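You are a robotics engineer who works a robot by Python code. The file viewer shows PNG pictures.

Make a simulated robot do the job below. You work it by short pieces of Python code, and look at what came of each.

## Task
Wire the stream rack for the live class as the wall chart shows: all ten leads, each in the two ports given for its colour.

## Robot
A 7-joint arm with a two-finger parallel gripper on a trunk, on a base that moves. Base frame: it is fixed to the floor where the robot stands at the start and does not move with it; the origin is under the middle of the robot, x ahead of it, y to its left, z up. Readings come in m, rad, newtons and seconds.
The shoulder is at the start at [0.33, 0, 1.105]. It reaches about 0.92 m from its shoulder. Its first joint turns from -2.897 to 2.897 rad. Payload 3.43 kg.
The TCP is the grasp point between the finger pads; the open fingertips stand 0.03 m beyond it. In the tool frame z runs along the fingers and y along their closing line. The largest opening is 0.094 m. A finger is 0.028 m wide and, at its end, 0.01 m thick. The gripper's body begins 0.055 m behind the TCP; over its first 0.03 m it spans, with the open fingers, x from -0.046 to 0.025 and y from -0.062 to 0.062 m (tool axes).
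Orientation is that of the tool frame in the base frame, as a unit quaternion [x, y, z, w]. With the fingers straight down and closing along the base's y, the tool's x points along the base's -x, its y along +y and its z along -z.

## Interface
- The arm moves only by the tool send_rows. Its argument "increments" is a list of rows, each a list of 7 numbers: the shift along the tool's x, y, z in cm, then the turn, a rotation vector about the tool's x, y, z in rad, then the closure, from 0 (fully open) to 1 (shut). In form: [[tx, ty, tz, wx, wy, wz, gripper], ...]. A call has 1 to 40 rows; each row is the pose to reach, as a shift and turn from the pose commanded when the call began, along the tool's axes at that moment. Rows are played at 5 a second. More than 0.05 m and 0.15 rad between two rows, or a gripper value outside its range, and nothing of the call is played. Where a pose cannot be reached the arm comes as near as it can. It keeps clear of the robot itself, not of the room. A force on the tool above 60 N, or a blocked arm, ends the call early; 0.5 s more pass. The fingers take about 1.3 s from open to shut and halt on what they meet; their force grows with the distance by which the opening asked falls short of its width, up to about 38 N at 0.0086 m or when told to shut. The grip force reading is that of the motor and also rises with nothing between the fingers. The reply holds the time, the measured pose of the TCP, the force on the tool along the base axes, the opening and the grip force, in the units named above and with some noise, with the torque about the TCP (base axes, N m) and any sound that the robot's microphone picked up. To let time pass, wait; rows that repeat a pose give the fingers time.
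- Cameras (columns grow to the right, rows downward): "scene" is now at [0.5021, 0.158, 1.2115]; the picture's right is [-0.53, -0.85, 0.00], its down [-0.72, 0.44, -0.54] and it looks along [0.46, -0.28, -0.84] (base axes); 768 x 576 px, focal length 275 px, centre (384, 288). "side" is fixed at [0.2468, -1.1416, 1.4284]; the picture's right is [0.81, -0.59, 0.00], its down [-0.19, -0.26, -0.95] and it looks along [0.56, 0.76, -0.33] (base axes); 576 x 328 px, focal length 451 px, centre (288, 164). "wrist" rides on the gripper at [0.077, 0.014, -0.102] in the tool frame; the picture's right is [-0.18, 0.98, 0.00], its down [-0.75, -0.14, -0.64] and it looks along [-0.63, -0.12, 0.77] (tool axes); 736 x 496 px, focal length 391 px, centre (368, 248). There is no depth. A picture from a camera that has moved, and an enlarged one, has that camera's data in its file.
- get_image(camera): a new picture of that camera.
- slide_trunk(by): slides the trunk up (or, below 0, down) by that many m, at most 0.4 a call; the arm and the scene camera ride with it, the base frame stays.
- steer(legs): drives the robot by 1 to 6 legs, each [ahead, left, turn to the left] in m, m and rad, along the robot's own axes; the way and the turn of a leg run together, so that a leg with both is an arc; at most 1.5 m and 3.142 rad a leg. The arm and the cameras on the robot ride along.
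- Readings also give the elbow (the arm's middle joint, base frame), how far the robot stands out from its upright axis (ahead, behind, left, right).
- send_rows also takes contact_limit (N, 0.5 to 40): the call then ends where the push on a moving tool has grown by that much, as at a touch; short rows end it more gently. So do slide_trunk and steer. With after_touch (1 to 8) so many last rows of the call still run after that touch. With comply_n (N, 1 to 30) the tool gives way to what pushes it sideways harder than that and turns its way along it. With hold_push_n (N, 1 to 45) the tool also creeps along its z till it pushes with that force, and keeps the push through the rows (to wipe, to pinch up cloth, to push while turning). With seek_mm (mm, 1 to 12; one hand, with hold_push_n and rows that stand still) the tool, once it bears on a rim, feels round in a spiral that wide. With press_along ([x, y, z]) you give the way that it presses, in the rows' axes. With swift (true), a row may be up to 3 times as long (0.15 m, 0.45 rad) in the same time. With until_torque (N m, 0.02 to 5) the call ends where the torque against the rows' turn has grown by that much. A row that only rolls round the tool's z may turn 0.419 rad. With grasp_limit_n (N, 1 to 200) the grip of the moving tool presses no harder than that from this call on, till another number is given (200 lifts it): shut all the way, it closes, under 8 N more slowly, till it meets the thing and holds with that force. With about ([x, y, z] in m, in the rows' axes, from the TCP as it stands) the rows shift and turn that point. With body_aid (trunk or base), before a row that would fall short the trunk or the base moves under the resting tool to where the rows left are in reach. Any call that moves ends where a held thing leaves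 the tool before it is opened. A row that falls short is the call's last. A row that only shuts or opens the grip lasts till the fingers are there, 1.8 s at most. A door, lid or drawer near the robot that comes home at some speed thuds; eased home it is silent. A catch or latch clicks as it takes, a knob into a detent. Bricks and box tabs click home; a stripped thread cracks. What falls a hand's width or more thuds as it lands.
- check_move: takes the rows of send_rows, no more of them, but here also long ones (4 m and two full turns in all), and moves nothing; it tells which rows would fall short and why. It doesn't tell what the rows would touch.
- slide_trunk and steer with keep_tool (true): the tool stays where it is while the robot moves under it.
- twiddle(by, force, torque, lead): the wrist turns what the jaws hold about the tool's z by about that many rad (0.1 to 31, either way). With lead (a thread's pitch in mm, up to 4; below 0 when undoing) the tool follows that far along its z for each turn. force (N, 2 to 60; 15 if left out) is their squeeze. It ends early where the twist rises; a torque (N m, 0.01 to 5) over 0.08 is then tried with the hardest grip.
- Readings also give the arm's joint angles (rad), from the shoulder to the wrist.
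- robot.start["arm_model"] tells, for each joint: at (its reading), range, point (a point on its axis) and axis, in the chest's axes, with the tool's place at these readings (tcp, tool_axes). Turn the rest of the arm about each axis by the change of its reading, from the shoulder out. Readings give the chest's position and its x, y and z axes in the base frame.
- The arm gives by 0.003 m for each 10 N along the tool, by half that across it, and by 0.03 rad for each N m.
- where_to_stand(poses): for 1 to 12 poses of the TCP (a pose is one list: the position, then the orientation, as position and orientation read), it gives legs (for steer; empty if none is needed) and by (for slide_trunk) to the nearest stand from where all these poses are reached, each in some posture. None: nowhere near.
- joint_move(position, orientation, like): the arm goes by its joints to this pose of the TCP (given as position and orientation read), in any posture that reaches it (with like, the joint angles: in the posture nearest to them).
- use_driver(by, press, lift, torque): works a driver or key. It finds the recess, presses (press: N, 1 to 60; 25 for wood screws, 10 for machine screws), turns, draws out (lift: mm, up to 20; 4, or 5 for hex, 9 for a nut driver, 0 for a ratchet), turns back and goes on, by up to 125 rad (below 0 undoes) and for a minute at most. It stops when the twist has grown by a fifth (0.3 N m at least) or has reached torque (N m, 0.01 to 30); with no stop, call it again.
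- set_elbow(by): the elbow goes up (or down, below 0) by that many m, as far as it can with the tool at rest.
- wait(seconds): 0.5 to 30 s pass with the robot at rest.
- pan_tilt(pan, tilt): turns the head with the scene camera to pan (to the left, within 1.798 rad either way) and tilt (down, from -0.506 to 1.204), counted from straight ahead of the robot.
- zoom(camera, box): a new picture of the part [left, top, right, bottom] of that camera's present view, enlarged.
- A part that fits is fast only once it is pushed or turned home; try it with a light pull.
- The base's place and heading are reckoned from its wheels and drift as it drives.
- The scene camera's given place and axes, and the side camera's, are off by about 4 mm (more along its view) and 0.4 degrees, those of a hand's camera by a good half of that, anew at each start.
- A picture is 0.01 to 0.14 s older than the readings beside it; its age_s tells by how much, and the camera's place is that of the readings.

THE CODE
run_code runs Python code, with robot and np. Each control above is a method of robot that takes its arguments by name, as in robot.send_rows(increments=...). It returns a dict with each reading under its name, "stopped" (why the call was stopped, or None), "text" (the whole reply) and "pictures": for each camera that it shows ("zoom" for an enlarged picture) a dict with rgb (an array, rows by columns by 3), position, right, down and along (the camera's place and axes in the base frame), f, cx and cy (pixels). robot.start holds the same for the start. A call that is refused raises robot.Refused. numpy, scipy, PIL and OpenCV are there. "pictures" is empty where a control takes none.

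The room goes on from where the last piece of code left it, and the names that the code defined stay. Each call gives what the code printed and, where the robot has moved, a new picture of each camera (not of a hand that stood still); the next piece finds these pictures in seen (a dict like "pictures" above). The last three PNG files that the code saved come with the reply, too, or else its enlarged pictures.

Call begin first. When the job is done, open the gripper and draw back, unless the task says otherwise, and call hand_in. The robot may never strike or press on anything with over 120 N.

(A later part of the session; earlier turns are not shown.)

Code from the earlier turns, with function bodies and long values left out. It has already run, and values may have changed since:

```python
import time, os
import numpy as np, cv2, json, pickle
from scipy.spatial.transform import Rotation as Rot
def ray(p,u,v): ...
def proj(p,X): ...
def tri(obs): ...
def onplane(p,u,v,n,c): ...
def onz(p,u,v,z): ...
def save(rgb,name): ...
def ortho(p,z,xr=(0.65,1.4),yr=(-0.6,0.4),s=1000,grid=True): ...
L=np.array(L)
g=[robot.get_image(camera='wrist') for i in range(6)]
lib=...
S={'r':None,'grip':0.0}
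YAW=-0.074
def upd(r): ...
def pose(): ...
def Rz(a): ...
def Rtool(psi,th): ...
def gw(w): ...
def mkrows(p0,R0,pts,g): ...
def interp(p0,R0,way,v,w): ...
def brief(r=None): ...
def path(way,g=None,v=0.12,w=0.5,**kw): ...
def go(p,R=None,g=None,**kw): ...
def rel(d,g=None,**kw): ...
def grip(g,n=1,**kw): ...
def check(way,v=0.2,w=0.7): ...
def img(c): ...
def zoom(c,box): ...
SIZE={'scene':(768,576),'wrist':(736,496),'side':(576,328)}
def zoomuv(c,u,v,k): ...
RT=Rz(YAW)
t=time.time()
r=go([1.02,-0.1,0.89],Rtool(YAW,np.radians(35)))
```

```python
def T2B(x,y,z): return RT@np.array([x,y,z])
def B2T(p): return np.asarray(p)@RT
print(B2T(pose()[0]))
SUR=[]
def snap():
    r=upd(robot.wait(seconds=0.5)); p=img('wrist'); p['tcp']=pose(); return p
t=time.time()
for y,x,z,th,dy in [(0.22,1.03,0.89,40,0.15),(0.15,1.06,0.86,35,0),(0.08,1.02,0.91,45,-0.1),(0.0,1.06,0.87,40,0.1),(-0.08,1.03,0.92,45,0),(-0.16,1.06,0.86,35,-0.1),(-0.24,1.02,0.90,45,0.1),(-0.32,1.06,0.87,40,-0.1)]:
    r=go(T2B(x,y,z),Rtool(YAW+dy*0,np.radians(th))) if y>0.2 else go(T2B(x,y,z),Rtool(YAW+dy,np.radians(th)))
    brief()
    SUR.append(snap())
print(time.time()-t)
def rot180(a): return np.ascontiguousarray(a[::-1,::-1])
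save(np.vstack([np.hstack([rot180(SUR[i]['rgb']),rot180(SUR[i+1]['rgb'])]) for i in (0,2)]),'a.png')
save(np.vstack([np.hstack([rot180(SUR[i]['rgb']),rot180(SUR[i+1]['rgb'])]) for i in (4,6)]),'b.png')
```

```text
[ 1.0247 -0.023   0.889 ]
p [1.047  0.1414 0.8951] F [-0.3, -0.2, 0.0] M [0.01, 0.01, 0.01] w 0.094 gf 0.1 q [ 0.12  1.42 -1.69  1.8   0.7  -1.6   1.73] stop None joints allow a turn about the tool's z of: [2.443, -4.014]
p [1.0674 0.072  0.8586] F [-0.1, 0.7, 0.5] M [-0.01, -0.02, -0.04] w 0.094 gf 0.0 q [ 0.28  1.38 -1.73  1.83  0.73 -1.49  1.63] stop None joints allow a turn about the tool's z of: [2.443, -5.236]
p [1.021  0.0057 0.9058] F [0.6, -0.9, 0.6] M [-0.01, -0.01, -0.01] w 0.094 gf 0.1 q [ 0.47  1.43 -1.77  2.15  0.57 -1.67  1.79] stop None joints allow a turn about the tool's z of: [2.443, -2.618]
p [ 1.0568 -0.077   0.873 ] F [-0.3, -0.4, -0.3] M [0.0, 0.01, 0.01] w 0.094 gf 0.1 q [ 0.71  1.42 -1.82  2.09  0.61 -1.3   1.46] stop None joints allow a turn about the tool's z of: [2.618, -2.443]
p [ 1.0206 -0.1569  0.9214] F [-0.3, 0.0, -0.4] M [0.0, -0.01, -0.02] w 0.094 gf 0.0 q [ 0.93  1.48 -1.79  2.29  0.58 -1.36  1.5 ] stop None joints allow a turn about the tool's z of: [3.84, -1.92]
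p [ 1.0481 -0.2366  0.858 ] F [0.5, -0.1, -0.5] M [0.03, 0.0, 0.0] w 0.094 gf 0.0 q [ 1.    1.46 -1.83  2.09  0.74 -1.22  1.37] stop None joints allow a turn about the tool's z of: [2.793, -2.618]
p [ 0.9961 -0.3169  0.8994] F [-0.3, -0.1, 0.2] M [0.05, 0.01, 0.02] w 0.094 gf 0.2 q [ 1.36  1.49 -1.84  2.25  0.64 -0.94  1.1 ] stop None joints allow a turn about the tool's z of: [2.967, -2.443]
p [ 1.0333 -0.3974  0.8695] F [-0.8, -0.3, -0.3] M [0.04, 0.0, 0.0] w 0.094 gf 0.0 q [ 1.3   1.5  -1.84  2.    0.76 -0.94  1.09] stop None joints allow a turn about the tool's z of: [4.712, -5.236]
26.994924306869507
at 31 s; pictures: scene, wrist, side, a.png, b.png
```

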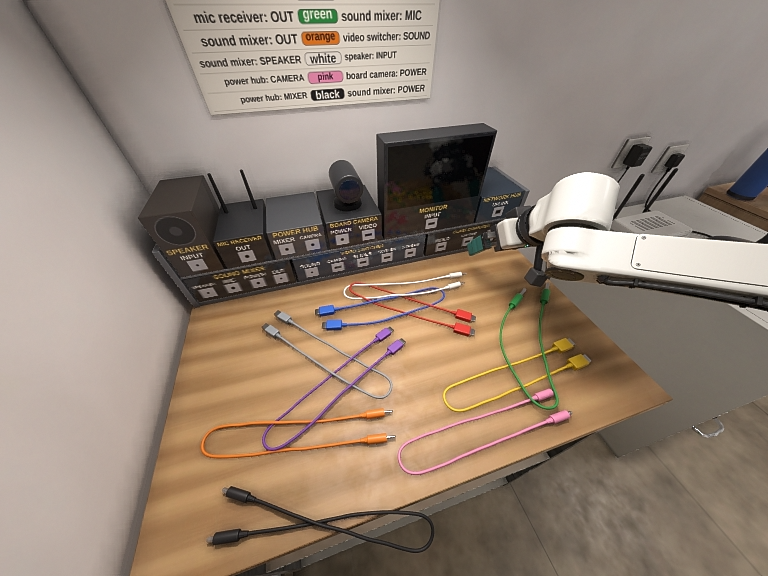

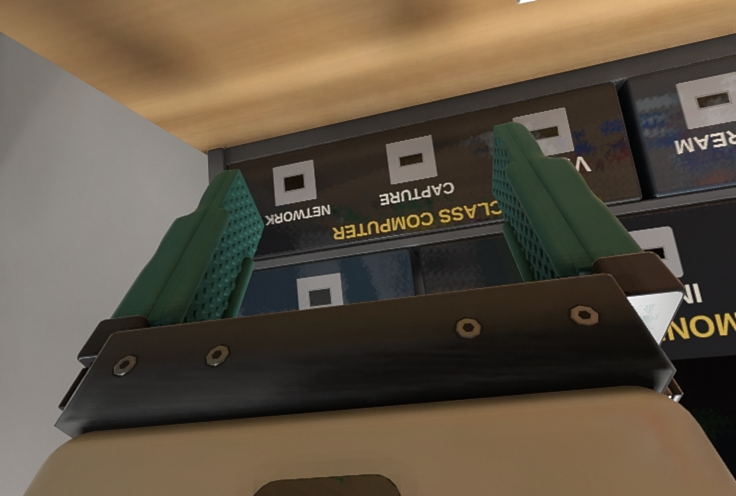

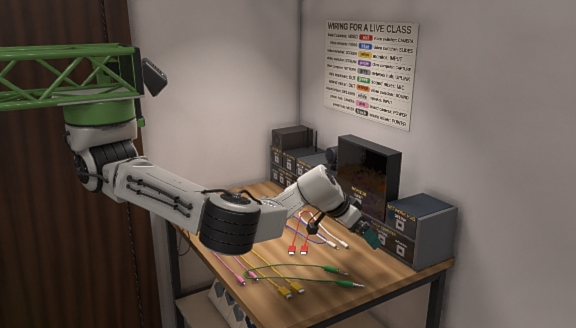

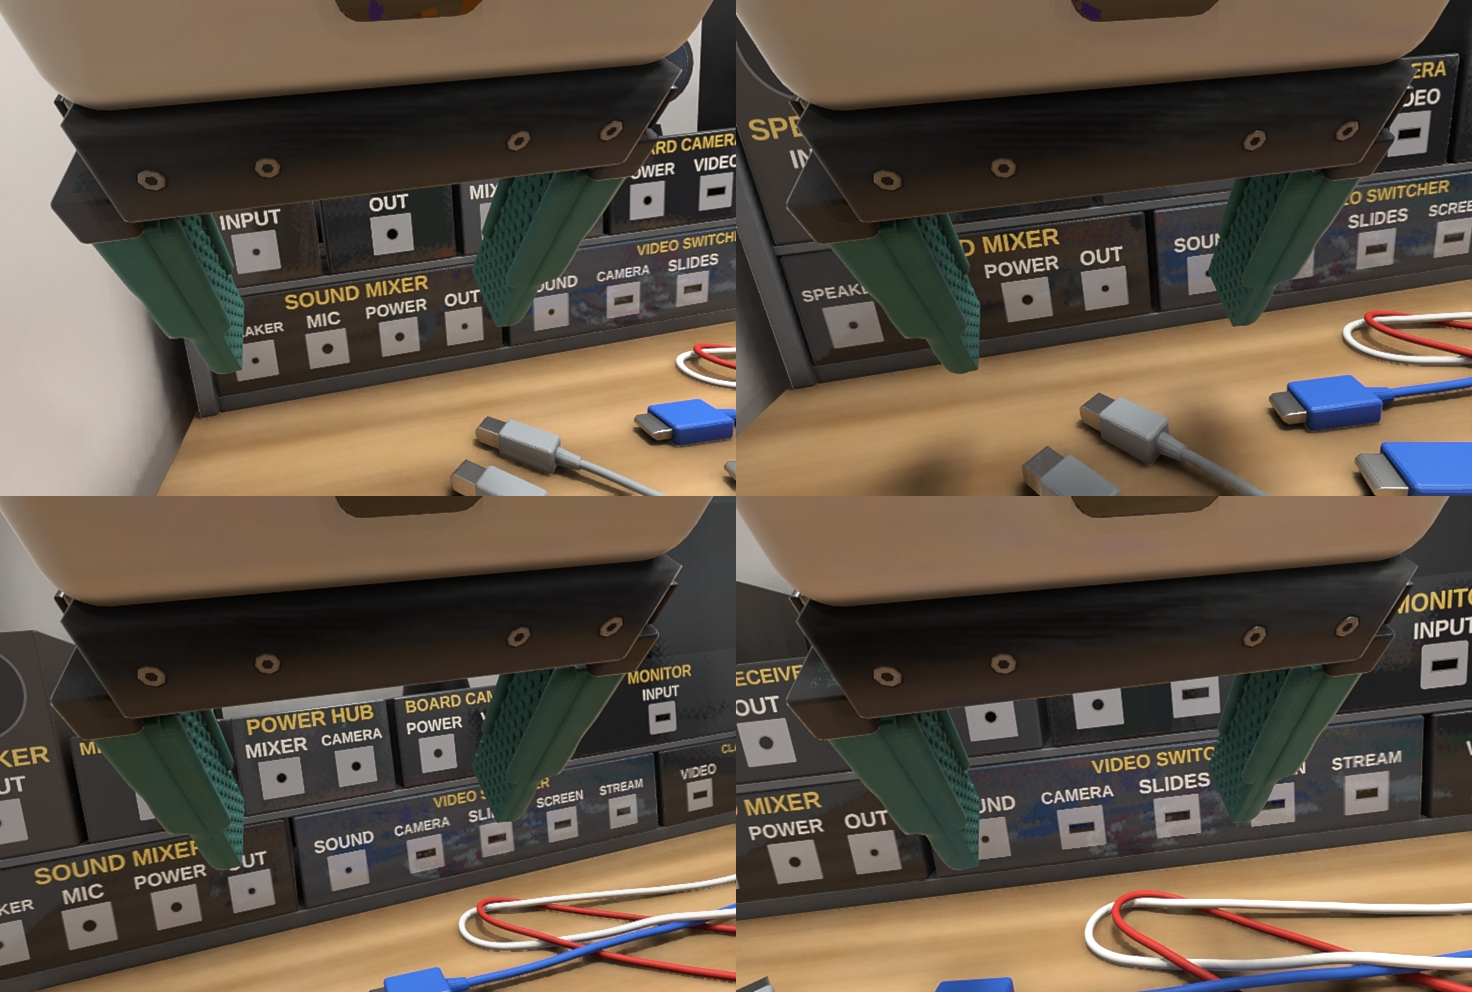

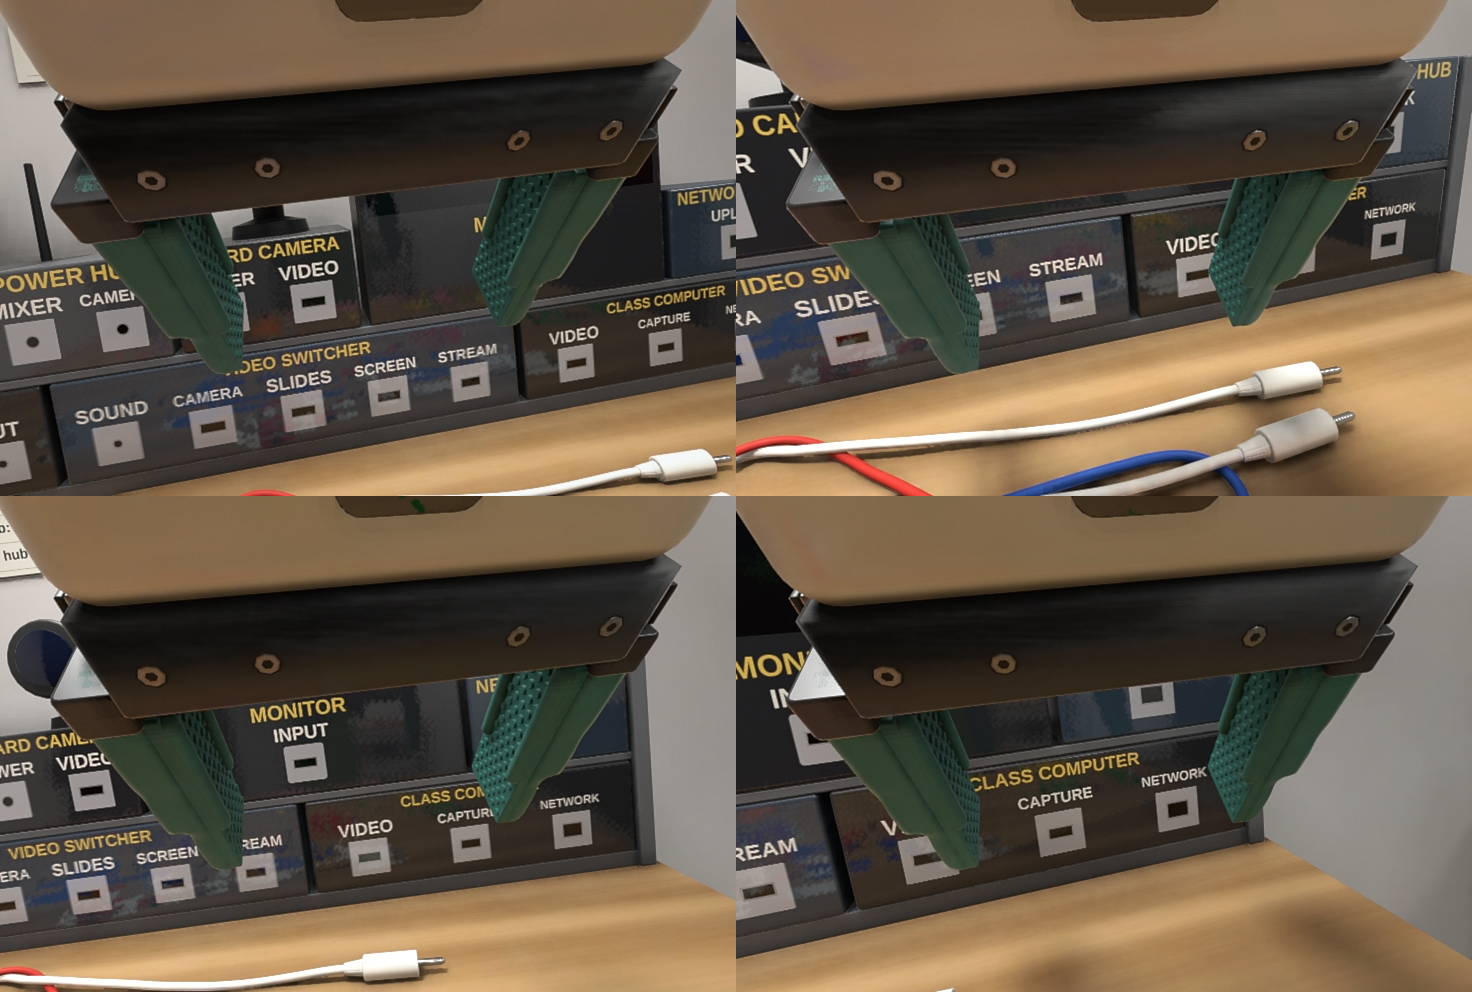

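```python
for s,(y,x,z) in zip(SUR,[(0.22,1.03,0.89),(0.15,1.06,0.86),(0.08,1.02,0.91),(0.0,1.06,0.87),(-0.08,1.03,0.92),(-0.16,1.06,0.86),(-0.24,1.02,0.90),(-0.32,1.06,0.87)]):
    print(B2T(s['tcp'][0])-[x,y,z])
# picks in the rotated mosaics
picks={0:{'spk_in':(256,252),'mic_out':(392,234),'mx_spk':(255,360),'mx_mic':(327,349),'mx_pow':(399,337),'mx_out':(464,326),'vs_snd':(551,312),'vs_cam':(623,300),'vs_sld':(692,289),'bc_pow':(647,200),'bc_vid':(716,191)},
1:{'mx_spk':(853,325),'mx_pow':(1027,299),'mx_out':(1105,288),'vs_sld':(1376,248),'vs_scr':(1453,237),'bc_vid':(1409,133)},
2:{'ph_mix':(281,778),'ph_cam':(356,766),'bc_pow':(438,753),'mon_in':(663,717),'mx_mic':(89,925),'mx_pow':(176,907),'mx_out':(251,890),'vs_snd':(348,870),'vs_cam':(426,854),'vs_sld':(496,838),'vs_scr':(562,824),'vs_str':(623,811),'cc_vid':(700,795)},
3:{'mic_out':(766,742),'ph_cam':(990,717),'bc_pow':(1098,704),'bc_vid':(1195,693),'mon_in':(1444,665),'mx_pow':(794,861),'mx_out':(874,852),'vs_cam':(1081,828),'vs_sld':(1178,816),'vs_str':(1367,793)},
4:{'ph_mix':(32,342),'ph_cam':(122,329),'bc_vid':(313,302),'vs_snd':(117,443),'vs_cam':(212,426),'vs_sld':(303,411),'vs_scr':(389,395),'vs_str':(470,381),'cc_vid':(576,363),'cc_cap':(665,347)},
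5:{'vs_sld':(852,338),'vs_str':(1071,297),'cc_net':(1388,239)},
6:{'bc_vid':(91,790),'mon_in':(305,762),'vs_sld':(88,895),'vs_scr':(172,883),'vs_str':(256,872),'cc_vid':(369,857),'cc_cap':(469,843),'cc_net':(572,829)},
7:{'nh_up':(1151,693),'cc_cap':(1060,832),'cc_net':(1177,808)}}
def refine(rgb,u,v,rad=13):
    g=cv2.cvtColor(np.ascontiguousarray(rgb),cv2.COLOR_RGB2GRAY).astype(np.float32)
    k=4
    u0,v0=int(u)-rad,int(v)-rad
    if u0<0 or v0<0 or u0+2*rad+1>g.shape[1] or v0+2*rad+1>g.shape[0]: return None
    sub=cv2.resize(g[v0:v0+2*rad+1,u0:u0+2*rad+1],None,fx=k,fy=k,interpolation=cv2.INTER_CUBIC)
    c=sub.shape[0]//2
    lo=np.percentile(sub[c-8:c+8,c-8:c+8],20); hi=np.percentile(sub,70)
    m=(sub<(lo+hi)/2).astype(np.uint8)
    n,lab,st,cen=cv2.connectedComponentsWithStats(m)
    best=None
    for i in range(1,n):
        x,y,w,h,a=st[i]
        if x==0 or y==0 or x+w==sub.shape[1] or y+h==sub.shape[0] or a<60: continue
        d=np.hypot(*(cen[i]-c))
        if best is None or d<best[0]: best=(d,i)
    if best is None or best[0]>4*k: return None
    pts=np.argwhere(lab==best[1])[:,::-1].astype(np.int32)
    M=cv2.moments(cv2.convexHull(pts))
    return u0+(M['m10']/M['m00']+0.5)/k, v0+(M['m01']/M['m00']+0.5)/k
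OBS=[]
for i,d in picks.items():
    for n,(u,v) in d.items():
        u-=736*(i%2); v-=496*((i//2)%2); u=735-u; v=495-v
        q=refine(SUR[i]['rgb'],u,v) or refine(SUR[i]['rgb'],u,v,19)
        if q is None: print('miss',i,n); continue
        OBS.append((i,n,*q))
names=sorted({o[1] for o in OBS})
for n in names:
    ob=[(SUR[i],u,v) for i,m,u,v in OBS if m==n]
    if len(ob)>1:
        X,res=tri(ob); print(n,B2T(X),np.round(res*1000,2))
```

```text
[ 0.0038 -0.0018  0.005 ]
[-0.0009  0.0009 -0.0014]
[-0.0022  0.0014 -0.0042]
[-0.0003  0.0013  0.0033]
[-0.0006 -0.001   0.0013]
[ 0.003   0.0014 -0.0015]
[-0.003  -0.0027 -0.0006]
[ 0.0001  0.0003 -0.    ]
bc_pow [ 1.1582 -0.0021  0.8833] [0.94 0.82 1.42]
bc_vid [ 1.1549 -0.0568  0.8835] [1.46 1.55 1.7  1.03 0.79]
cc_cap [ 1.1541 -0.3082  0.8104] [0.15 0.84 0.71]
cc_net [ 1.1478 -0.379   0.8117] [0.87 0.93 1.33]
cc_vid [ 1.1547 -0.2359  0.8103] [0.48 0.81 0.37]
mic_out [1.1587 0.1854 0.8849] [1.1 1.1]
mon_in [ 1.1541 -0.2013  0.8828] [1.26 1.29 0.11]
mx_mic [1.1572 0.238  0.813 ] [0.15 0.15]
mx_out [1.1579 0.1409 0.8119] [0.43 1.21 0.71 1.48]
mx_pow [1.1582 0.1879 0.8123] [0.41 1.19 0.59 1.48]
mx_spk [1.16   0.2863 0.8116] [0.29 0.29]
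ph_cam [1.1567 0.0598 0.8846] [1.14 1.43 0.99]
ph_mix [1.1561 0.1111 0.8848] [0.76 0.76]
vs_cam [1.1568 0.0174 0.8118] [0.95 0.57 1.61 1.06]
vs_scr [ 1.1545 -0.0976  0.8113] [1.38 0.53 1.06 0.37]
vs_sld [ 1.1554 -0.0404  0.8116] [0.95 1.45 0.74 1.89 0.95 1.   1.3 ]
vs_snd [1.1561 0.0759 0.8124] [0.64 0.3  0.84]
vs_str [ 1.1546 -0.1567  0.8111] [1.42 1.23 0.72 1.97 1.3 ]
at 31 s; pictures: none, as the robot has not moved
```

```python
PORT={}
for n in names:
    ob=[(SUR[i],u,v) for i,m,u,v in OBS if m==n]
    if len(ob)>1: PORT[n]=tri(ob)[0]
    else: 
        o=ob[0]; PORT[n]=onplane(*o,RT[:,0],1.154 if n=='nh_up' else 1.159)
def Rx(a): return Rot.from_euler('x',a).as_matrix()
def Ry(a): return Rot.from_euler('y',a).as_matrix()
poses=[(1.03,-0.27,0.93,45,0.0,0.0),(1.04,-0.2,0.90,30,-0.5,0.0),(1.04,-0.1,0.90,40,0,0.5),(1.04,0.0,0.90,40,0.5,0),(1.06,0.05,0.92,20,0,0),(1.05,0.1,0.90,40,0,-0.5),(1.06,0.2,0.91,40,0.3,0),(1.0,0.0,0.93,60,0,0)]
for x,y,z,th,dy,ro in poses:
    R=RT@Rx(ro)@Rtool(dy,np.radians(th))
    c=check([(T2B(x,y,z),R)])
    if 'every' not in c: print(c); continue
    r=go(T2B(x,y,z),R); brief(); SUR.append(snap())
print(len(SUR))
def mark(p,pts):
    im=np.ascontiguousarray(p['rgb']).copy()
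    for X in pts:
        u,v=proj(p,X); 
        if abs(u)<5000 and abs(v)<5000: cv2.drawMarker(im,(int(u),int(v)),(0,255,0),cv2.MARKER_CROSS,7,1)
    return im
ims=[rot180(mark(s,PORT.values())) for s in SUR[8:]]
while len(ims)<8: ims.append(ims[-1]*0)
save(np.vstack([np.hstack(ims[0:2]),np.hstack(ims[2:4])]),'a.png');save(np.vstack([np.hstack(ims[4:6]),np.hstack(ims[6:8])]),'b.png')
```

```text
p [ 1.0089 -0.3476  0.9303] F [-0.3, -0.1, 0.4] M [-0.01, 0.02, 0.0] w 0.094 gf 0.0 q [ 1.35  1.54 -1.78  2.2   0.72 -0.98  1.13] stop None joints allow a turn about the tool's z of: [4.712, -2.094]
p [ 1.0223 -0.2752  0.8988] F [0.2, 0.0, -0.5] M [0.03, 0.03, -0.01] w 0.094 gf 0.0 q [ 1.    1.56 -1.73  2.12  0.95 -1.48  1.68] stop None joints allow a turn about the tool's z of: [1.92, -3.142]
p [ 1.0279 -0.1748  0.9022] F [0.1, -0.8, 0.0] M [0.0, -0.04, 0.02] w 0.094 gf 0.0 q [ 1.14  1.3  -1.72  2.22  0.75 -0.94  1.44] stop None joints allow a turn about the tool's z of: [2.269, -4.014]
p [ 1.0395 -0.0775  0.8988] F [-0.4, -0.2, -0.8] M [0.02, 0.03, 0.03] w 0.094 gf 0.0 q [ 0.84  1.57 -1.82  2.17  0.8  -0.96  1.09] stop None joints allow a turn about the tool's z of: [4.189, -2.269]
p [ 1.0614 -0.0279  0.9196] F [-0.2, -1.0, 0.4] M [0.0, 0.03, 0.0] w 0.094 gf 0.0 q [ 0.49  1.65 -1.69  1.9   1.26 -1.38  1.45] stop None joints allow a turn about the tool's z of: [1.92, -4.363]
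p [1.0554 0.0227 0.9009] F [-0.3, 1.2, 0.1] M [0.0, 0.0, -0.02] w 0.094 gf 0.0 q [ 0.18  1.72 -2.    1.88  0.93 -1.66  1.62] stop None joints allow a turn about the tool's z of: [1.745, -3.491]
p [1.0705 0.1218 0.9062] F [-0.1, 0.5, 0.2] M [0.01, 0.0, 0.0] w 0.094 gf 0.0 q [ 0.25  1.61 -1.84  1.87  0.8  -1.2   1.55] stop None joints allow a turn about the tool's z of: [3.491, -2.443]
p [ 0.9965 -0.0761  0.9335] F [0.1, -0.2, -0.6] M [-0.01, 0.02, -0.01] w 0.094 gf 0.0 q [ 0.72  1.59 -2.01  2.37  0.22 -1.51  1.9 ] stop None joints allow a turn about the tool's z of: [2.443, -1.396]
16
at 50 s; pictures: scene, wrist, side, a.png, b.png
```

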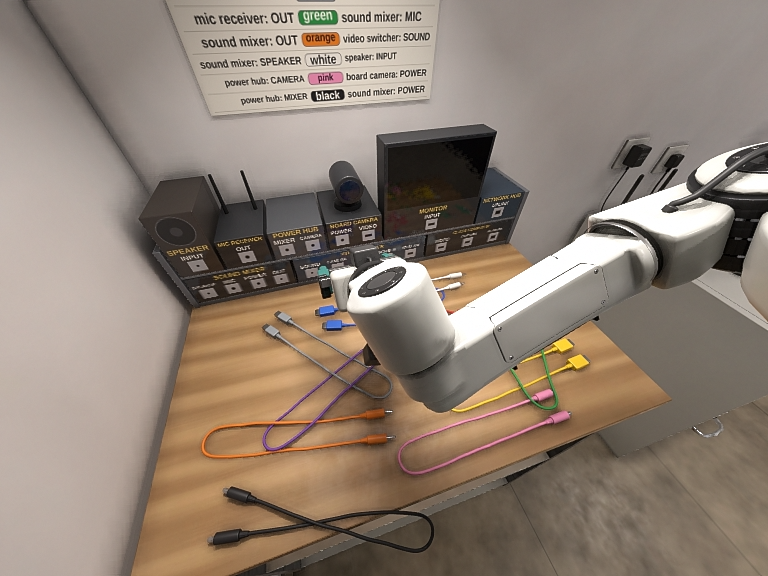

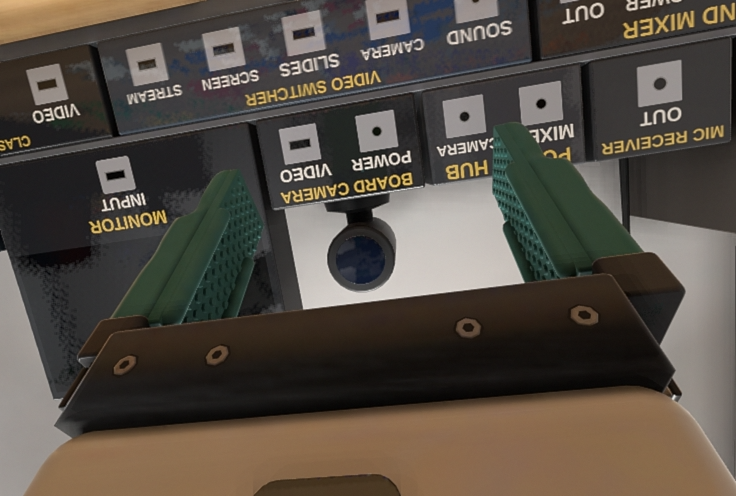

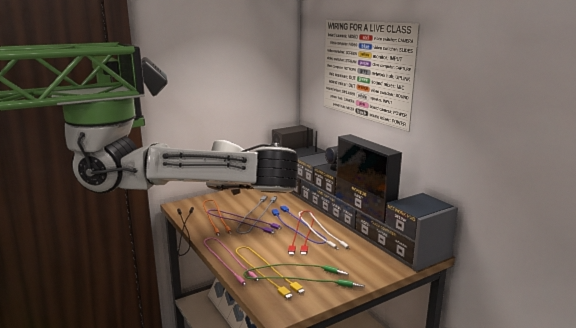

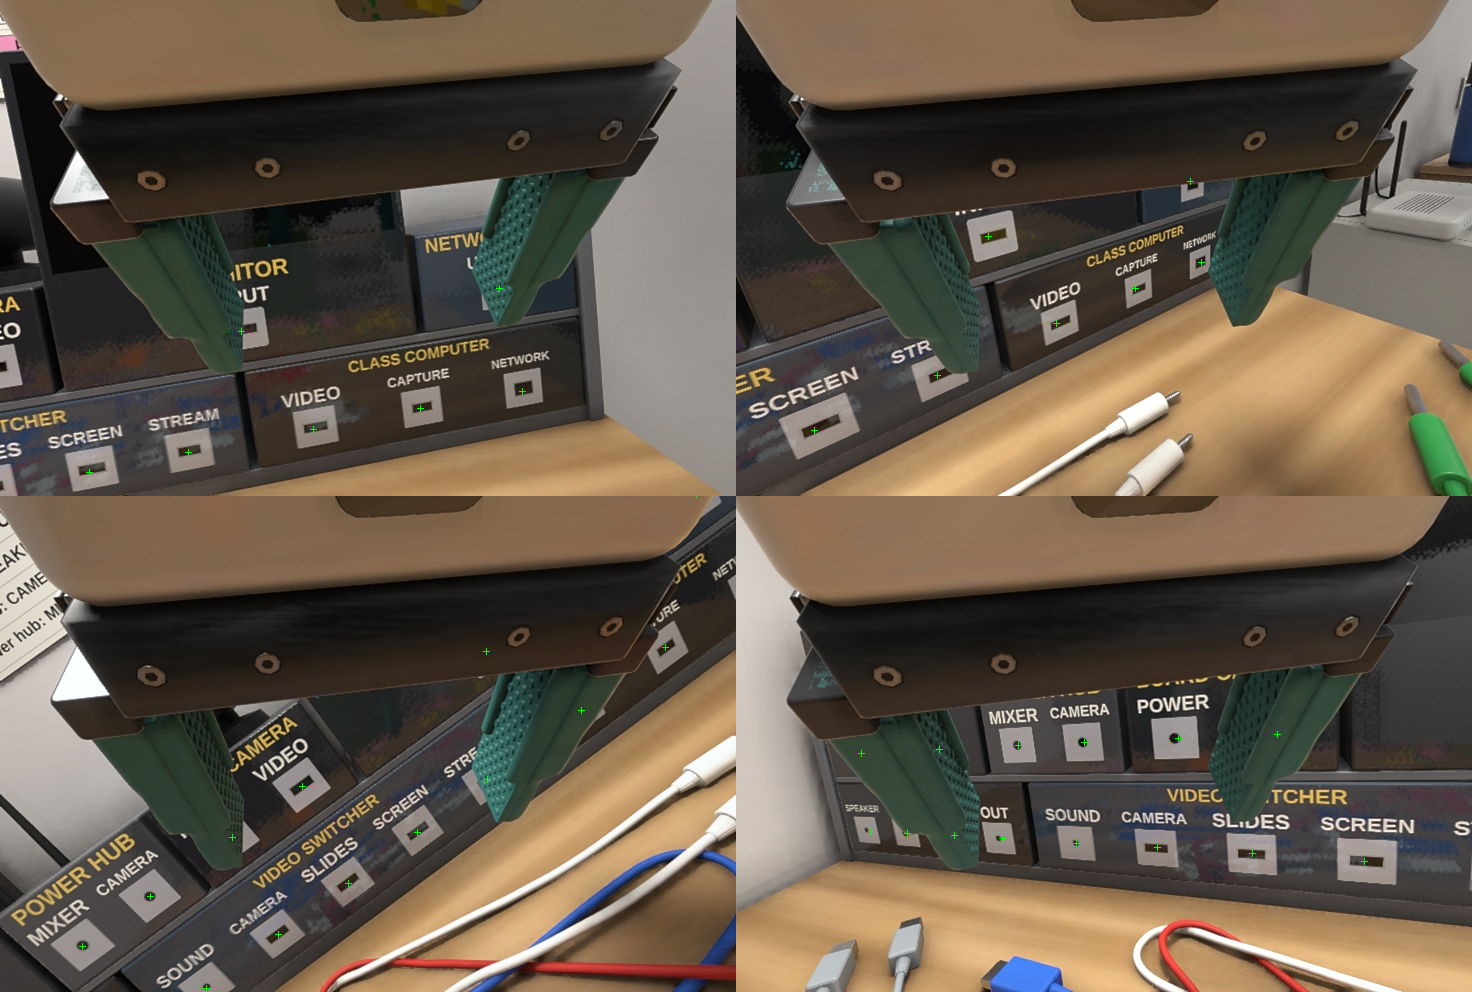

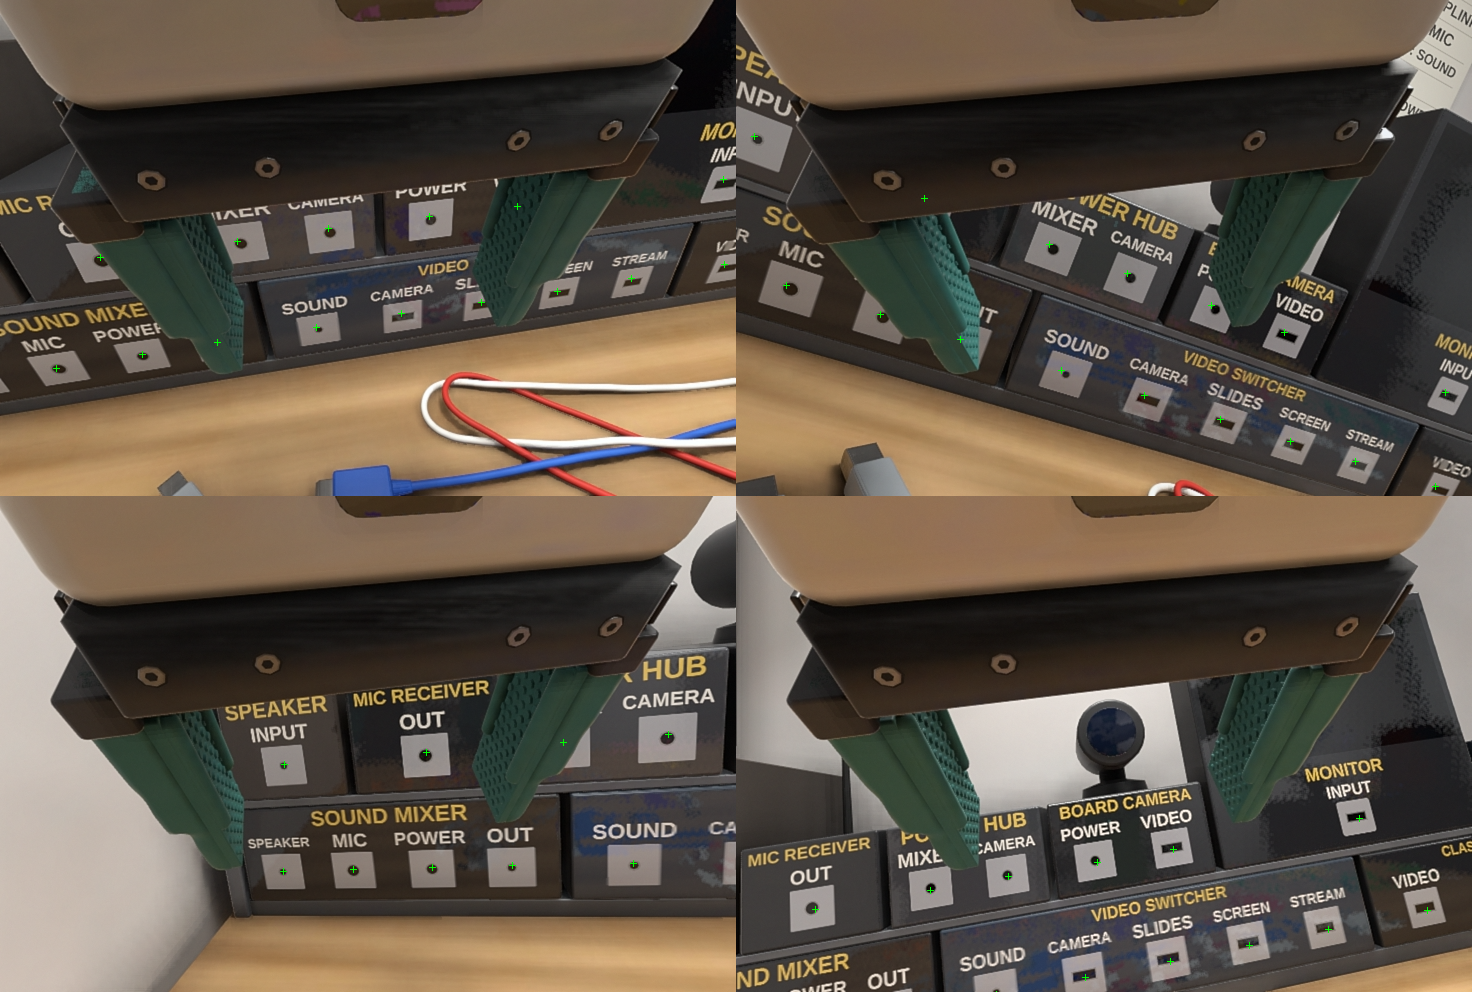

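```python
from scipy.optimize import least_squares
def camR(p): 
    M=np.stack([p['right'],p['down'],p['along']],1).astype(float); U,_,Vt=np.linalg.svd(M); return U@Vt
# finger mask from the constant part of the pictures
st=np.stack([cv2.cvtColor(np.ascontiguousarray(s['rgb']),cv2.COLOR_RGB2HSV) for s in SUR])
green=((st[...,0]>45)&(st[...,0]<100)&(st[...,1]>60)).mean(0)>0.6
mask=cv2.dilate(cv2.morphologyEx(green.astype(np.uint8),cv2.MORPH_CLOSE,np.ones((9,9))),np.ones((15,15)))
yy,xx=np.mgrid[:496,:736]; mask[yy>322-(xx-130)*0.1-12]=1
OBS=[o for o in OBS if o[0]<8]
for i in range(8,len(SUR)):
    for n,X in PORT.items():
        u,v=proj(SUR[i],X)
        if 14<u<722 and 14<v<480 and not mask[int(v),int(u)] and (X-SUR[i]['position'])@SUR[i]['along']>0:
            q=refine(SUR[i]['rgb'],u,v) or refine(SUR[i]['rgb'],u,v,19)
            if q: OBS.append((i,n,*q))
print(len(OBS))
def corr(p,c):
    R=camR(p); q=dict(p); q['position']=np.array(p['position'])+R@c[:3]; R2=R@Rot.from_rotvec(c[3:6]).as_matrix()
    q['right'],q['down'],q['along']=R2.T; return q
def resid(x,usef=False):
    c=x[:6]; X=x[8:].reshape(-1,3); out=[]
    cams=[corr(s,c) for s in SUR]
    for i,n,u,v in OBS:
        p=cams[i]; uv=proj(p,X[names.index(n)])
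        if usef:
            d=(uv-[368,248])/p['f']; uv=[368,248]+d*p['f']*(1+x[6]+x[7]*(d@d))
        out+=list(uv-[u,v])
    return np.r_[out,c[:3]/0.003*0.3,c[3:6]/0.005*0.3,x[6:8]*(1 if usef else 1000)]
x0=np.r_[np.zeros(8),np.array([PORT[n] for n in names]).ravel()]
for usef in (True,False):
    sol=least_squares(resid,x0,loss='soft_l1',f_scale=0.7,args=(usef,),x_scale=0.001)
    e=resid(sol.x,usef)[:2*len(OBS)].reshape(-1,2)
    print(sol.x[:8],np.median(np.linalg.norm(e,axis=1)),np.sqrt((e**2).mean()))
for i in range(len(SUR)):
    k=[j for j,o in enumerate(OBS) if o[0]==i]; print(i,len(k),e[k].mean(0),e[k].std(0))
for n,X in sorted(zip(names,sol.x[8:].reshape(-1,3)),key=lambda a:(round(a[1][2],1),-a[1][1])): print(n,B2T(X),sum(o[1]==n for o in OBS))
```

```text
108
[ 0.0025  0.001   0.0002  0.0007 -0.0085 -0.0076 -0.0109 -0.0003] 0.9009526749299079 0.9499609229774305
[ 0.0029  0.0017 -0.0024  0.0028 -0.0098 -0.0077  0.      0.    ] 0.9526056995934199 0.956446146238202
0 11 [-0.0205 -0.3879] [0.1683 0.3334]
1 6 [0.1069 0.2362] [0.2629 0.1168]
2 13 [-0.6492  0.7377] [0.5279 0.441 ]
3 10 [ 1.1196 -1.9941] [0.4872 0.5904]
4 10 [-0.5859  0.0313] [0.5168 0.2656]
5 3 [0.9909 0.7302] [0.1831 0.2893]
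6 8 [-0.3038  2.014 ] [0.7295 0.2998]
7 3 [-0.4976 -0.2371] [0.3547 0.2301]
8 4 [ 1.3426 -0.5816] [0.462  0.4769]
9 2 [-0.8408  0.3692] [0.6995 0.0754]
10 6 [ 0.3854 -0.0829] [0.4445 0.1393]
11 8 [-0.0566 -0.3528] [1.0594 0.2119]
12 5 [0.5985 0.8646] [0.4871 0.3097]
13 1 [-3.2508 -2.7843] [0. 0.]
14 7 [0.3324 0.3643] [0.3555 0.3076]
15 11 [-0.7407 -0.3403] [0.4852 0.3091]
mx_spk [1.1575 0.2861 0.8123] 3
mx_mic [1.1567 0.2379 0.8125] 4
mx_pow [1.157  0.1878 0.8122] 6
mx_out [1.1552 0.1407 0.813 ] 6
vs_snd [1.1536 0.0751 0.8135] 7
vs_cam [1.1532 0.017  0.8136] 8
vs_sld [ 1.1526 -0.0411  0.8134] 10
vs_scr [ 1.1516 -0.0988  0.8135] 8
vs_str [ 1.1523 -0.1575  0.8128] 7
cc_vid [ 1.151  -0.2369  0.813 ] 5
cc_cap [ 1.1489 -0.308   0.8135] 5
cc_net [ 1.1459 -0.3797  0.8141] 5
spk_in [1.1572 0.274  0.8849] 2
mic_out [1.1575 0.1859 0.8853] 4
ph_mix [1.1559 0.1116 0.8851] 5
ph_cam [1.155  0.0604 0.8854] 6
bc_pow [ 1.1536 -0.0008  0.8859] 5
bc_vid [ 1.1527 -0.057   0.8855] 7
mon_in [ 1.1507 -0.2014  0.8855] 4
nh_up [ 1.1109 -0.3559  0.888 ] 1
at 50 s; pictures: none, as the robot has not moved
```

```python
CC=sol.x[:6].copy()
PORT=dict(zip(names,sol.x[8:].reshape(-1,3)))
A=np.array([PORT[n] for n in names if n!='nh_up'])
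k=np.polyfit(A[:,1],A[:,0],1); YAW=-np.arctan(k[0]); RT=Rz(YAW); XF=B2T(A)[:,0].mean()
print(YAW,XF,B2T(A)[:,0].std())
o=[o for o in OBS if o[1]=='nh_up'][0]; PORT['nh_up']=onplane(corr(SUR[o[0]],CC),o[2],o[3],RT[:,0],XF)
PT={n:B2T(PORT[n]) for n in names}
print(PT['nh_up'],PT['mx_spk'])
r=go([0.85,-0.08,1.0],Rtool(YAW+0.9,0.0),g=gw(0.02));brief()
p=img('scene'); u,v=proj(p,pose()[0]); print(u,v)
z1=zoomuv('scene',u,v,4)
p=img('side'); u,v=proj(p,pose()[0]); print(u,v)
z2=zoomuv('side',u,v,6)
```

```text
-0.0894764747113979 1.1533806251750605 0.0007630819282395706
[ 1.1534 -0.352   0.8852] [1.153  0.304  0.8123]
p [ 0.853  -0.0803  0.9999] F [0.1, -0.1, 0.0] M [0.01, 0.02, 0.02] w 0.0205 gf 0.0 q [ 0.83  1.89 -1.4   2.39  1.92 -1.44  0.69] stop None joints allow a turn about the tool's z of: [1.396, -3.84]
402.21636070081786 310.24168611873546
239.0907810067605 167.27725282382076
at 54 s; pictures: scene, wrist, side, 100_zoom.png, 102_zoom.png
```

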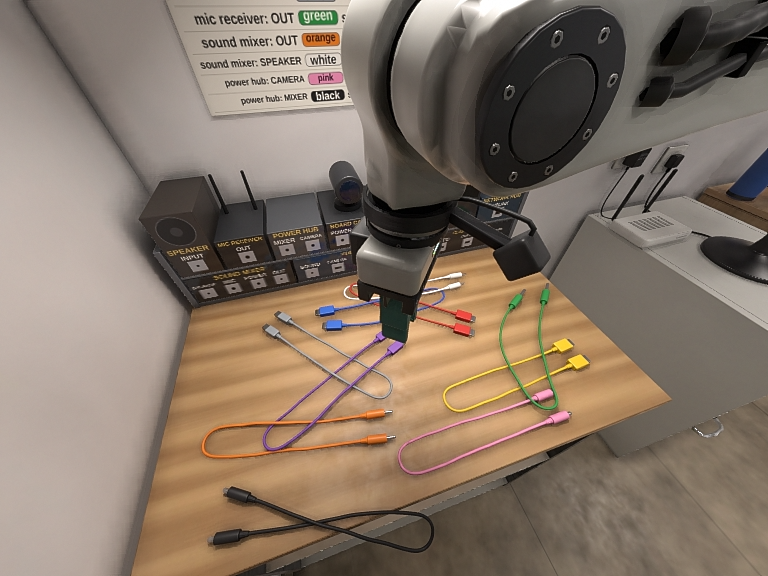

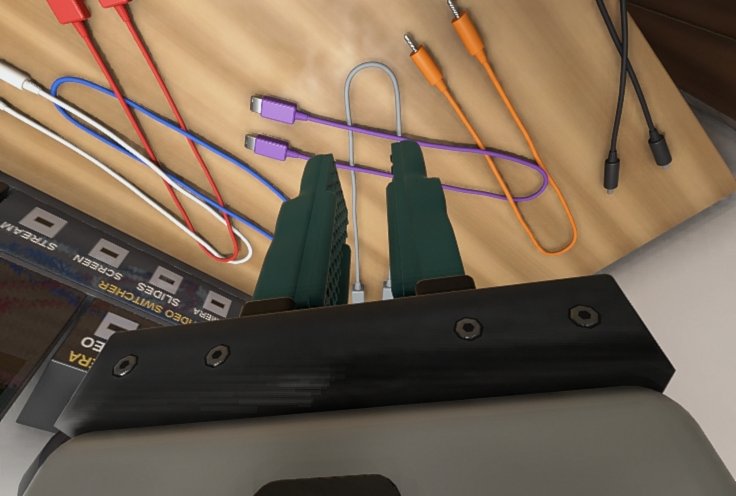

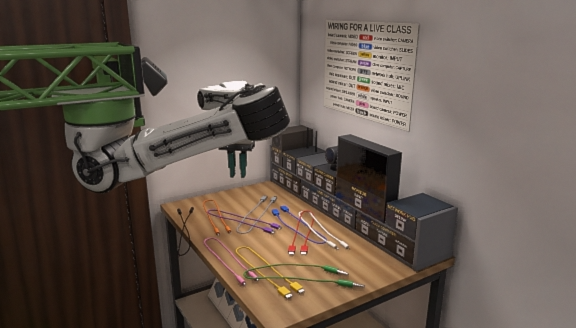

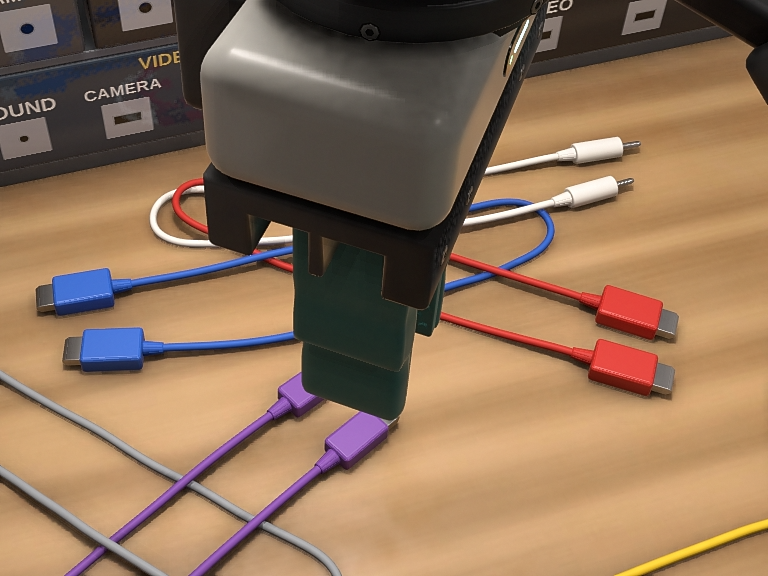

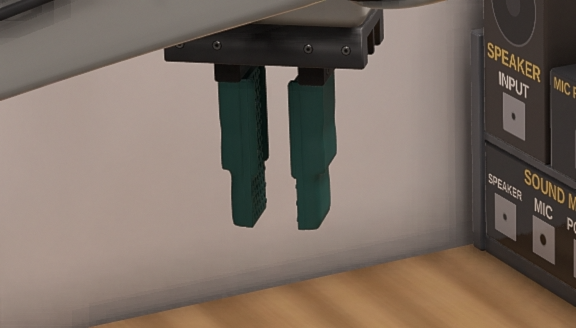

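```python
TH=np.radians(25)
CORN=np.array([0.014,0,0.03])
def RtT(psi,th=None): return Rtool(YAW+psi,TH if th is None else th)
def gopt(pT,R,off=CORN,**kw):
    return go(T2B(*pT)-R@off,R,**kw)
def ptT(off=CORN):
    p,R=pose(); return B2T(p+R@off)
print(B2T([0.88,-0.19,0.78]))
R=RtT(0)
gopt([0.90,-0.11,0.83],R,g=gw(0.012));brief()
gopt([0.90,-0.11,0.795],R);brief();print(ptT())
r=rel([0,0,-0.025],v=0.006,contact_limit=3);brief();print(ptT())
r=upd(robot.wait(seconds=1));brief();print(ptT())
```

```text
[ 0.8935 -0.1106  0.78  ]
p [ 0.8825 -0.1895  0.8631] F [-0.5, 0.3, -0.5] M [-0.03, 0.01, -0.02] w 0.0122 gf 0.0 q [ 1.16  0.9  -1.61  2.55  0.68 -1.93  1.1 ] stop None joints allow a turn about the tool's z of: [1.92, -4.189]
p [ 0.8868 -0.1914  0.8284] F [0.0, -0.4, 0.8] M [0.01, 0.0, 0.01] w 0.0122 gf 0.0 q [ 1.22  0.93 -1.76  2.5   0.6  -1.8   1.11] stop None joints allow a turn about the tool's z of: [2.094, -4.189]
[ 0.9003 -0.1114  0.7953]
p [ 0.8875 -0.1899  0.8135] F [0.3, -0.3, 1.7] M [0.01, -0.01, -0.03] w 0.0122 gf 0.0 q [ 1.24  0.91 -1.8   2.48  0.56 -1.77  1.09] stop stopped in row 16: the force on the tool changed by as much as was asked; the commanded pose now lies on the row's line, as far along as the tool got joints allow a turn about the tool's z of: [2.269, -5.236] | stopped in row 16: the force on the tool changed by as much as was asked; the commanded pose now lies on the row's line, as far along as the tool got
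[ 0.9009 -0.1098  0.7804]
p [ 0.8875 -0.1899  0.8135] F [0.1, 0.3, 0.9] M [0.02, 0.0, 0.02] w 0.0122 gf 0.0 q [ 1.24  0.91 -1.8   2.48  0.56 -1.77  1.09] stop None mean force: [-0.15, 0.33, 1.11]
[ 0.9009 -0.1098  0.7804]
at 63 s; pictures: scene, wrist, side
```

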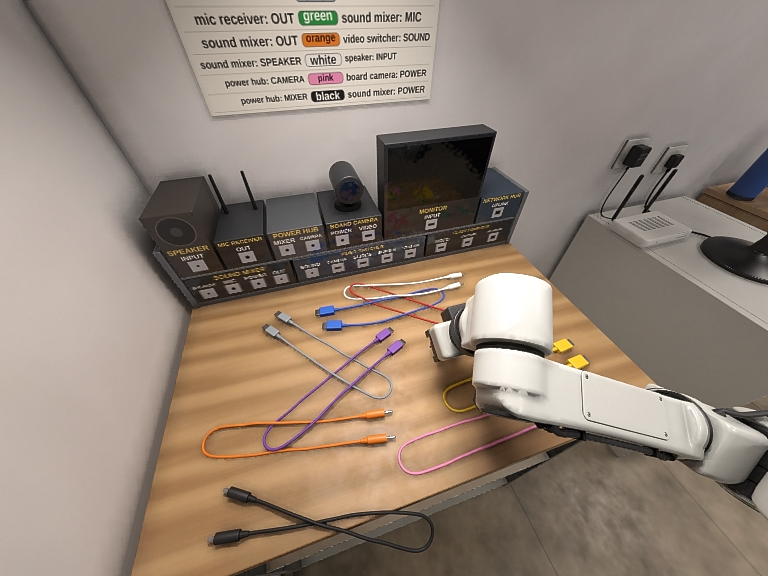

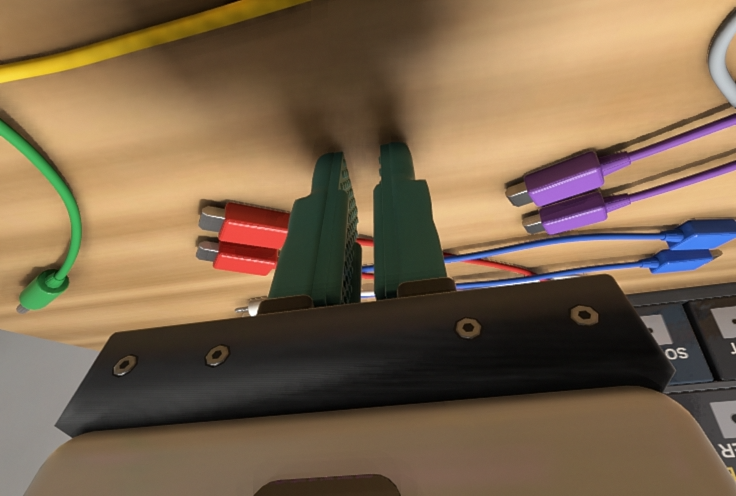

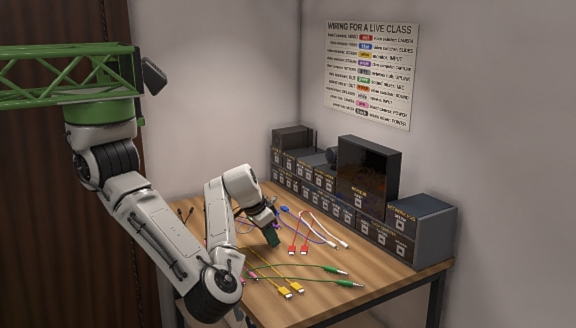

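```python
ZT=0.7805
print(S['r']['elbow'],S['r']['chest position'])
rel([0,0,0.08]);print(S['r']['elbow'],S['r']['chest position'])
r=upd(robot.slide_trunk(by=0.10,keep_tool=True));brief();print(r['elbow'],r['chest position'])
AM=robot.start['arm_model']
def fk(q,chest=None):
    R=np.eye(3);t=np.zeros(3);pts=[]
    for i in range(7):
        a=np.array(AM['axis'][i]);a/=np.linalg.norm(a);p=np.array(AM['point'][i])
        pts.append(R@p+t)
        Ri=Rot.from_rotvec(a*(q[i]-AM['at'][i])).as_matrix()
        t=R@(p-Ri@p)+t;R=R@Ri
    tcp=R@np.array(AM['tcp'])+t; Rt=R@np.array(AM['tool_axes']).T
    C=np.array(S['r']['chest axes']).T; c=np.array(S['r']['chest position']) if chest is None else chest
    return C@tcp+c,C@Rt,np.array(pts)@C.T+c
p,R,pts=fk(r['joint angles']);print(p,pose()[0],R-pose()[1],pts)
```

```text
[0.587, -0.4189, 0.8737] [0.482, -0.1485, 1.1069]
[0.6318, -0.4083, 0.8804] [0.482, -0.1486, 1.1064]
p [ 0.8892 -0.1907  0.8925] F [0.8, 0.2, 0.3] M [-0.01, -0.01, -0.01] w 0.0122 gf 0.0 q [ 1.28  0.79 -1.82  2.44  0.46 -1.79  0.98] stop None 
[0.5721, -0.3913, 0.9355] [0.4824, -0.1475, 1.2042]
[ 0.8887 -0.19    0.893 ] [ 0.8892 -0.1907  0.8925] [[ 0.0007  0.0003  0.0014]
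 [-0.0005 -0.     -0.0016]
 [-0.0015 -0.0015  0.0007]] [[ 0.4822 -0.1475  1.3045]
 [ 0.4822 -0.1475  1.2045]
 [ 0.4989 -0.2246  1.1261]
 [ 0.5722 -0.3906  0.9364]
 [ 0.6513 -0.3149  0.9594]
 [ 0.8011 -0.1819  1.0782]
 [ 0.831  -0.1847  1.0149]]
at 66 s; pictures: scene, wrist, side
```

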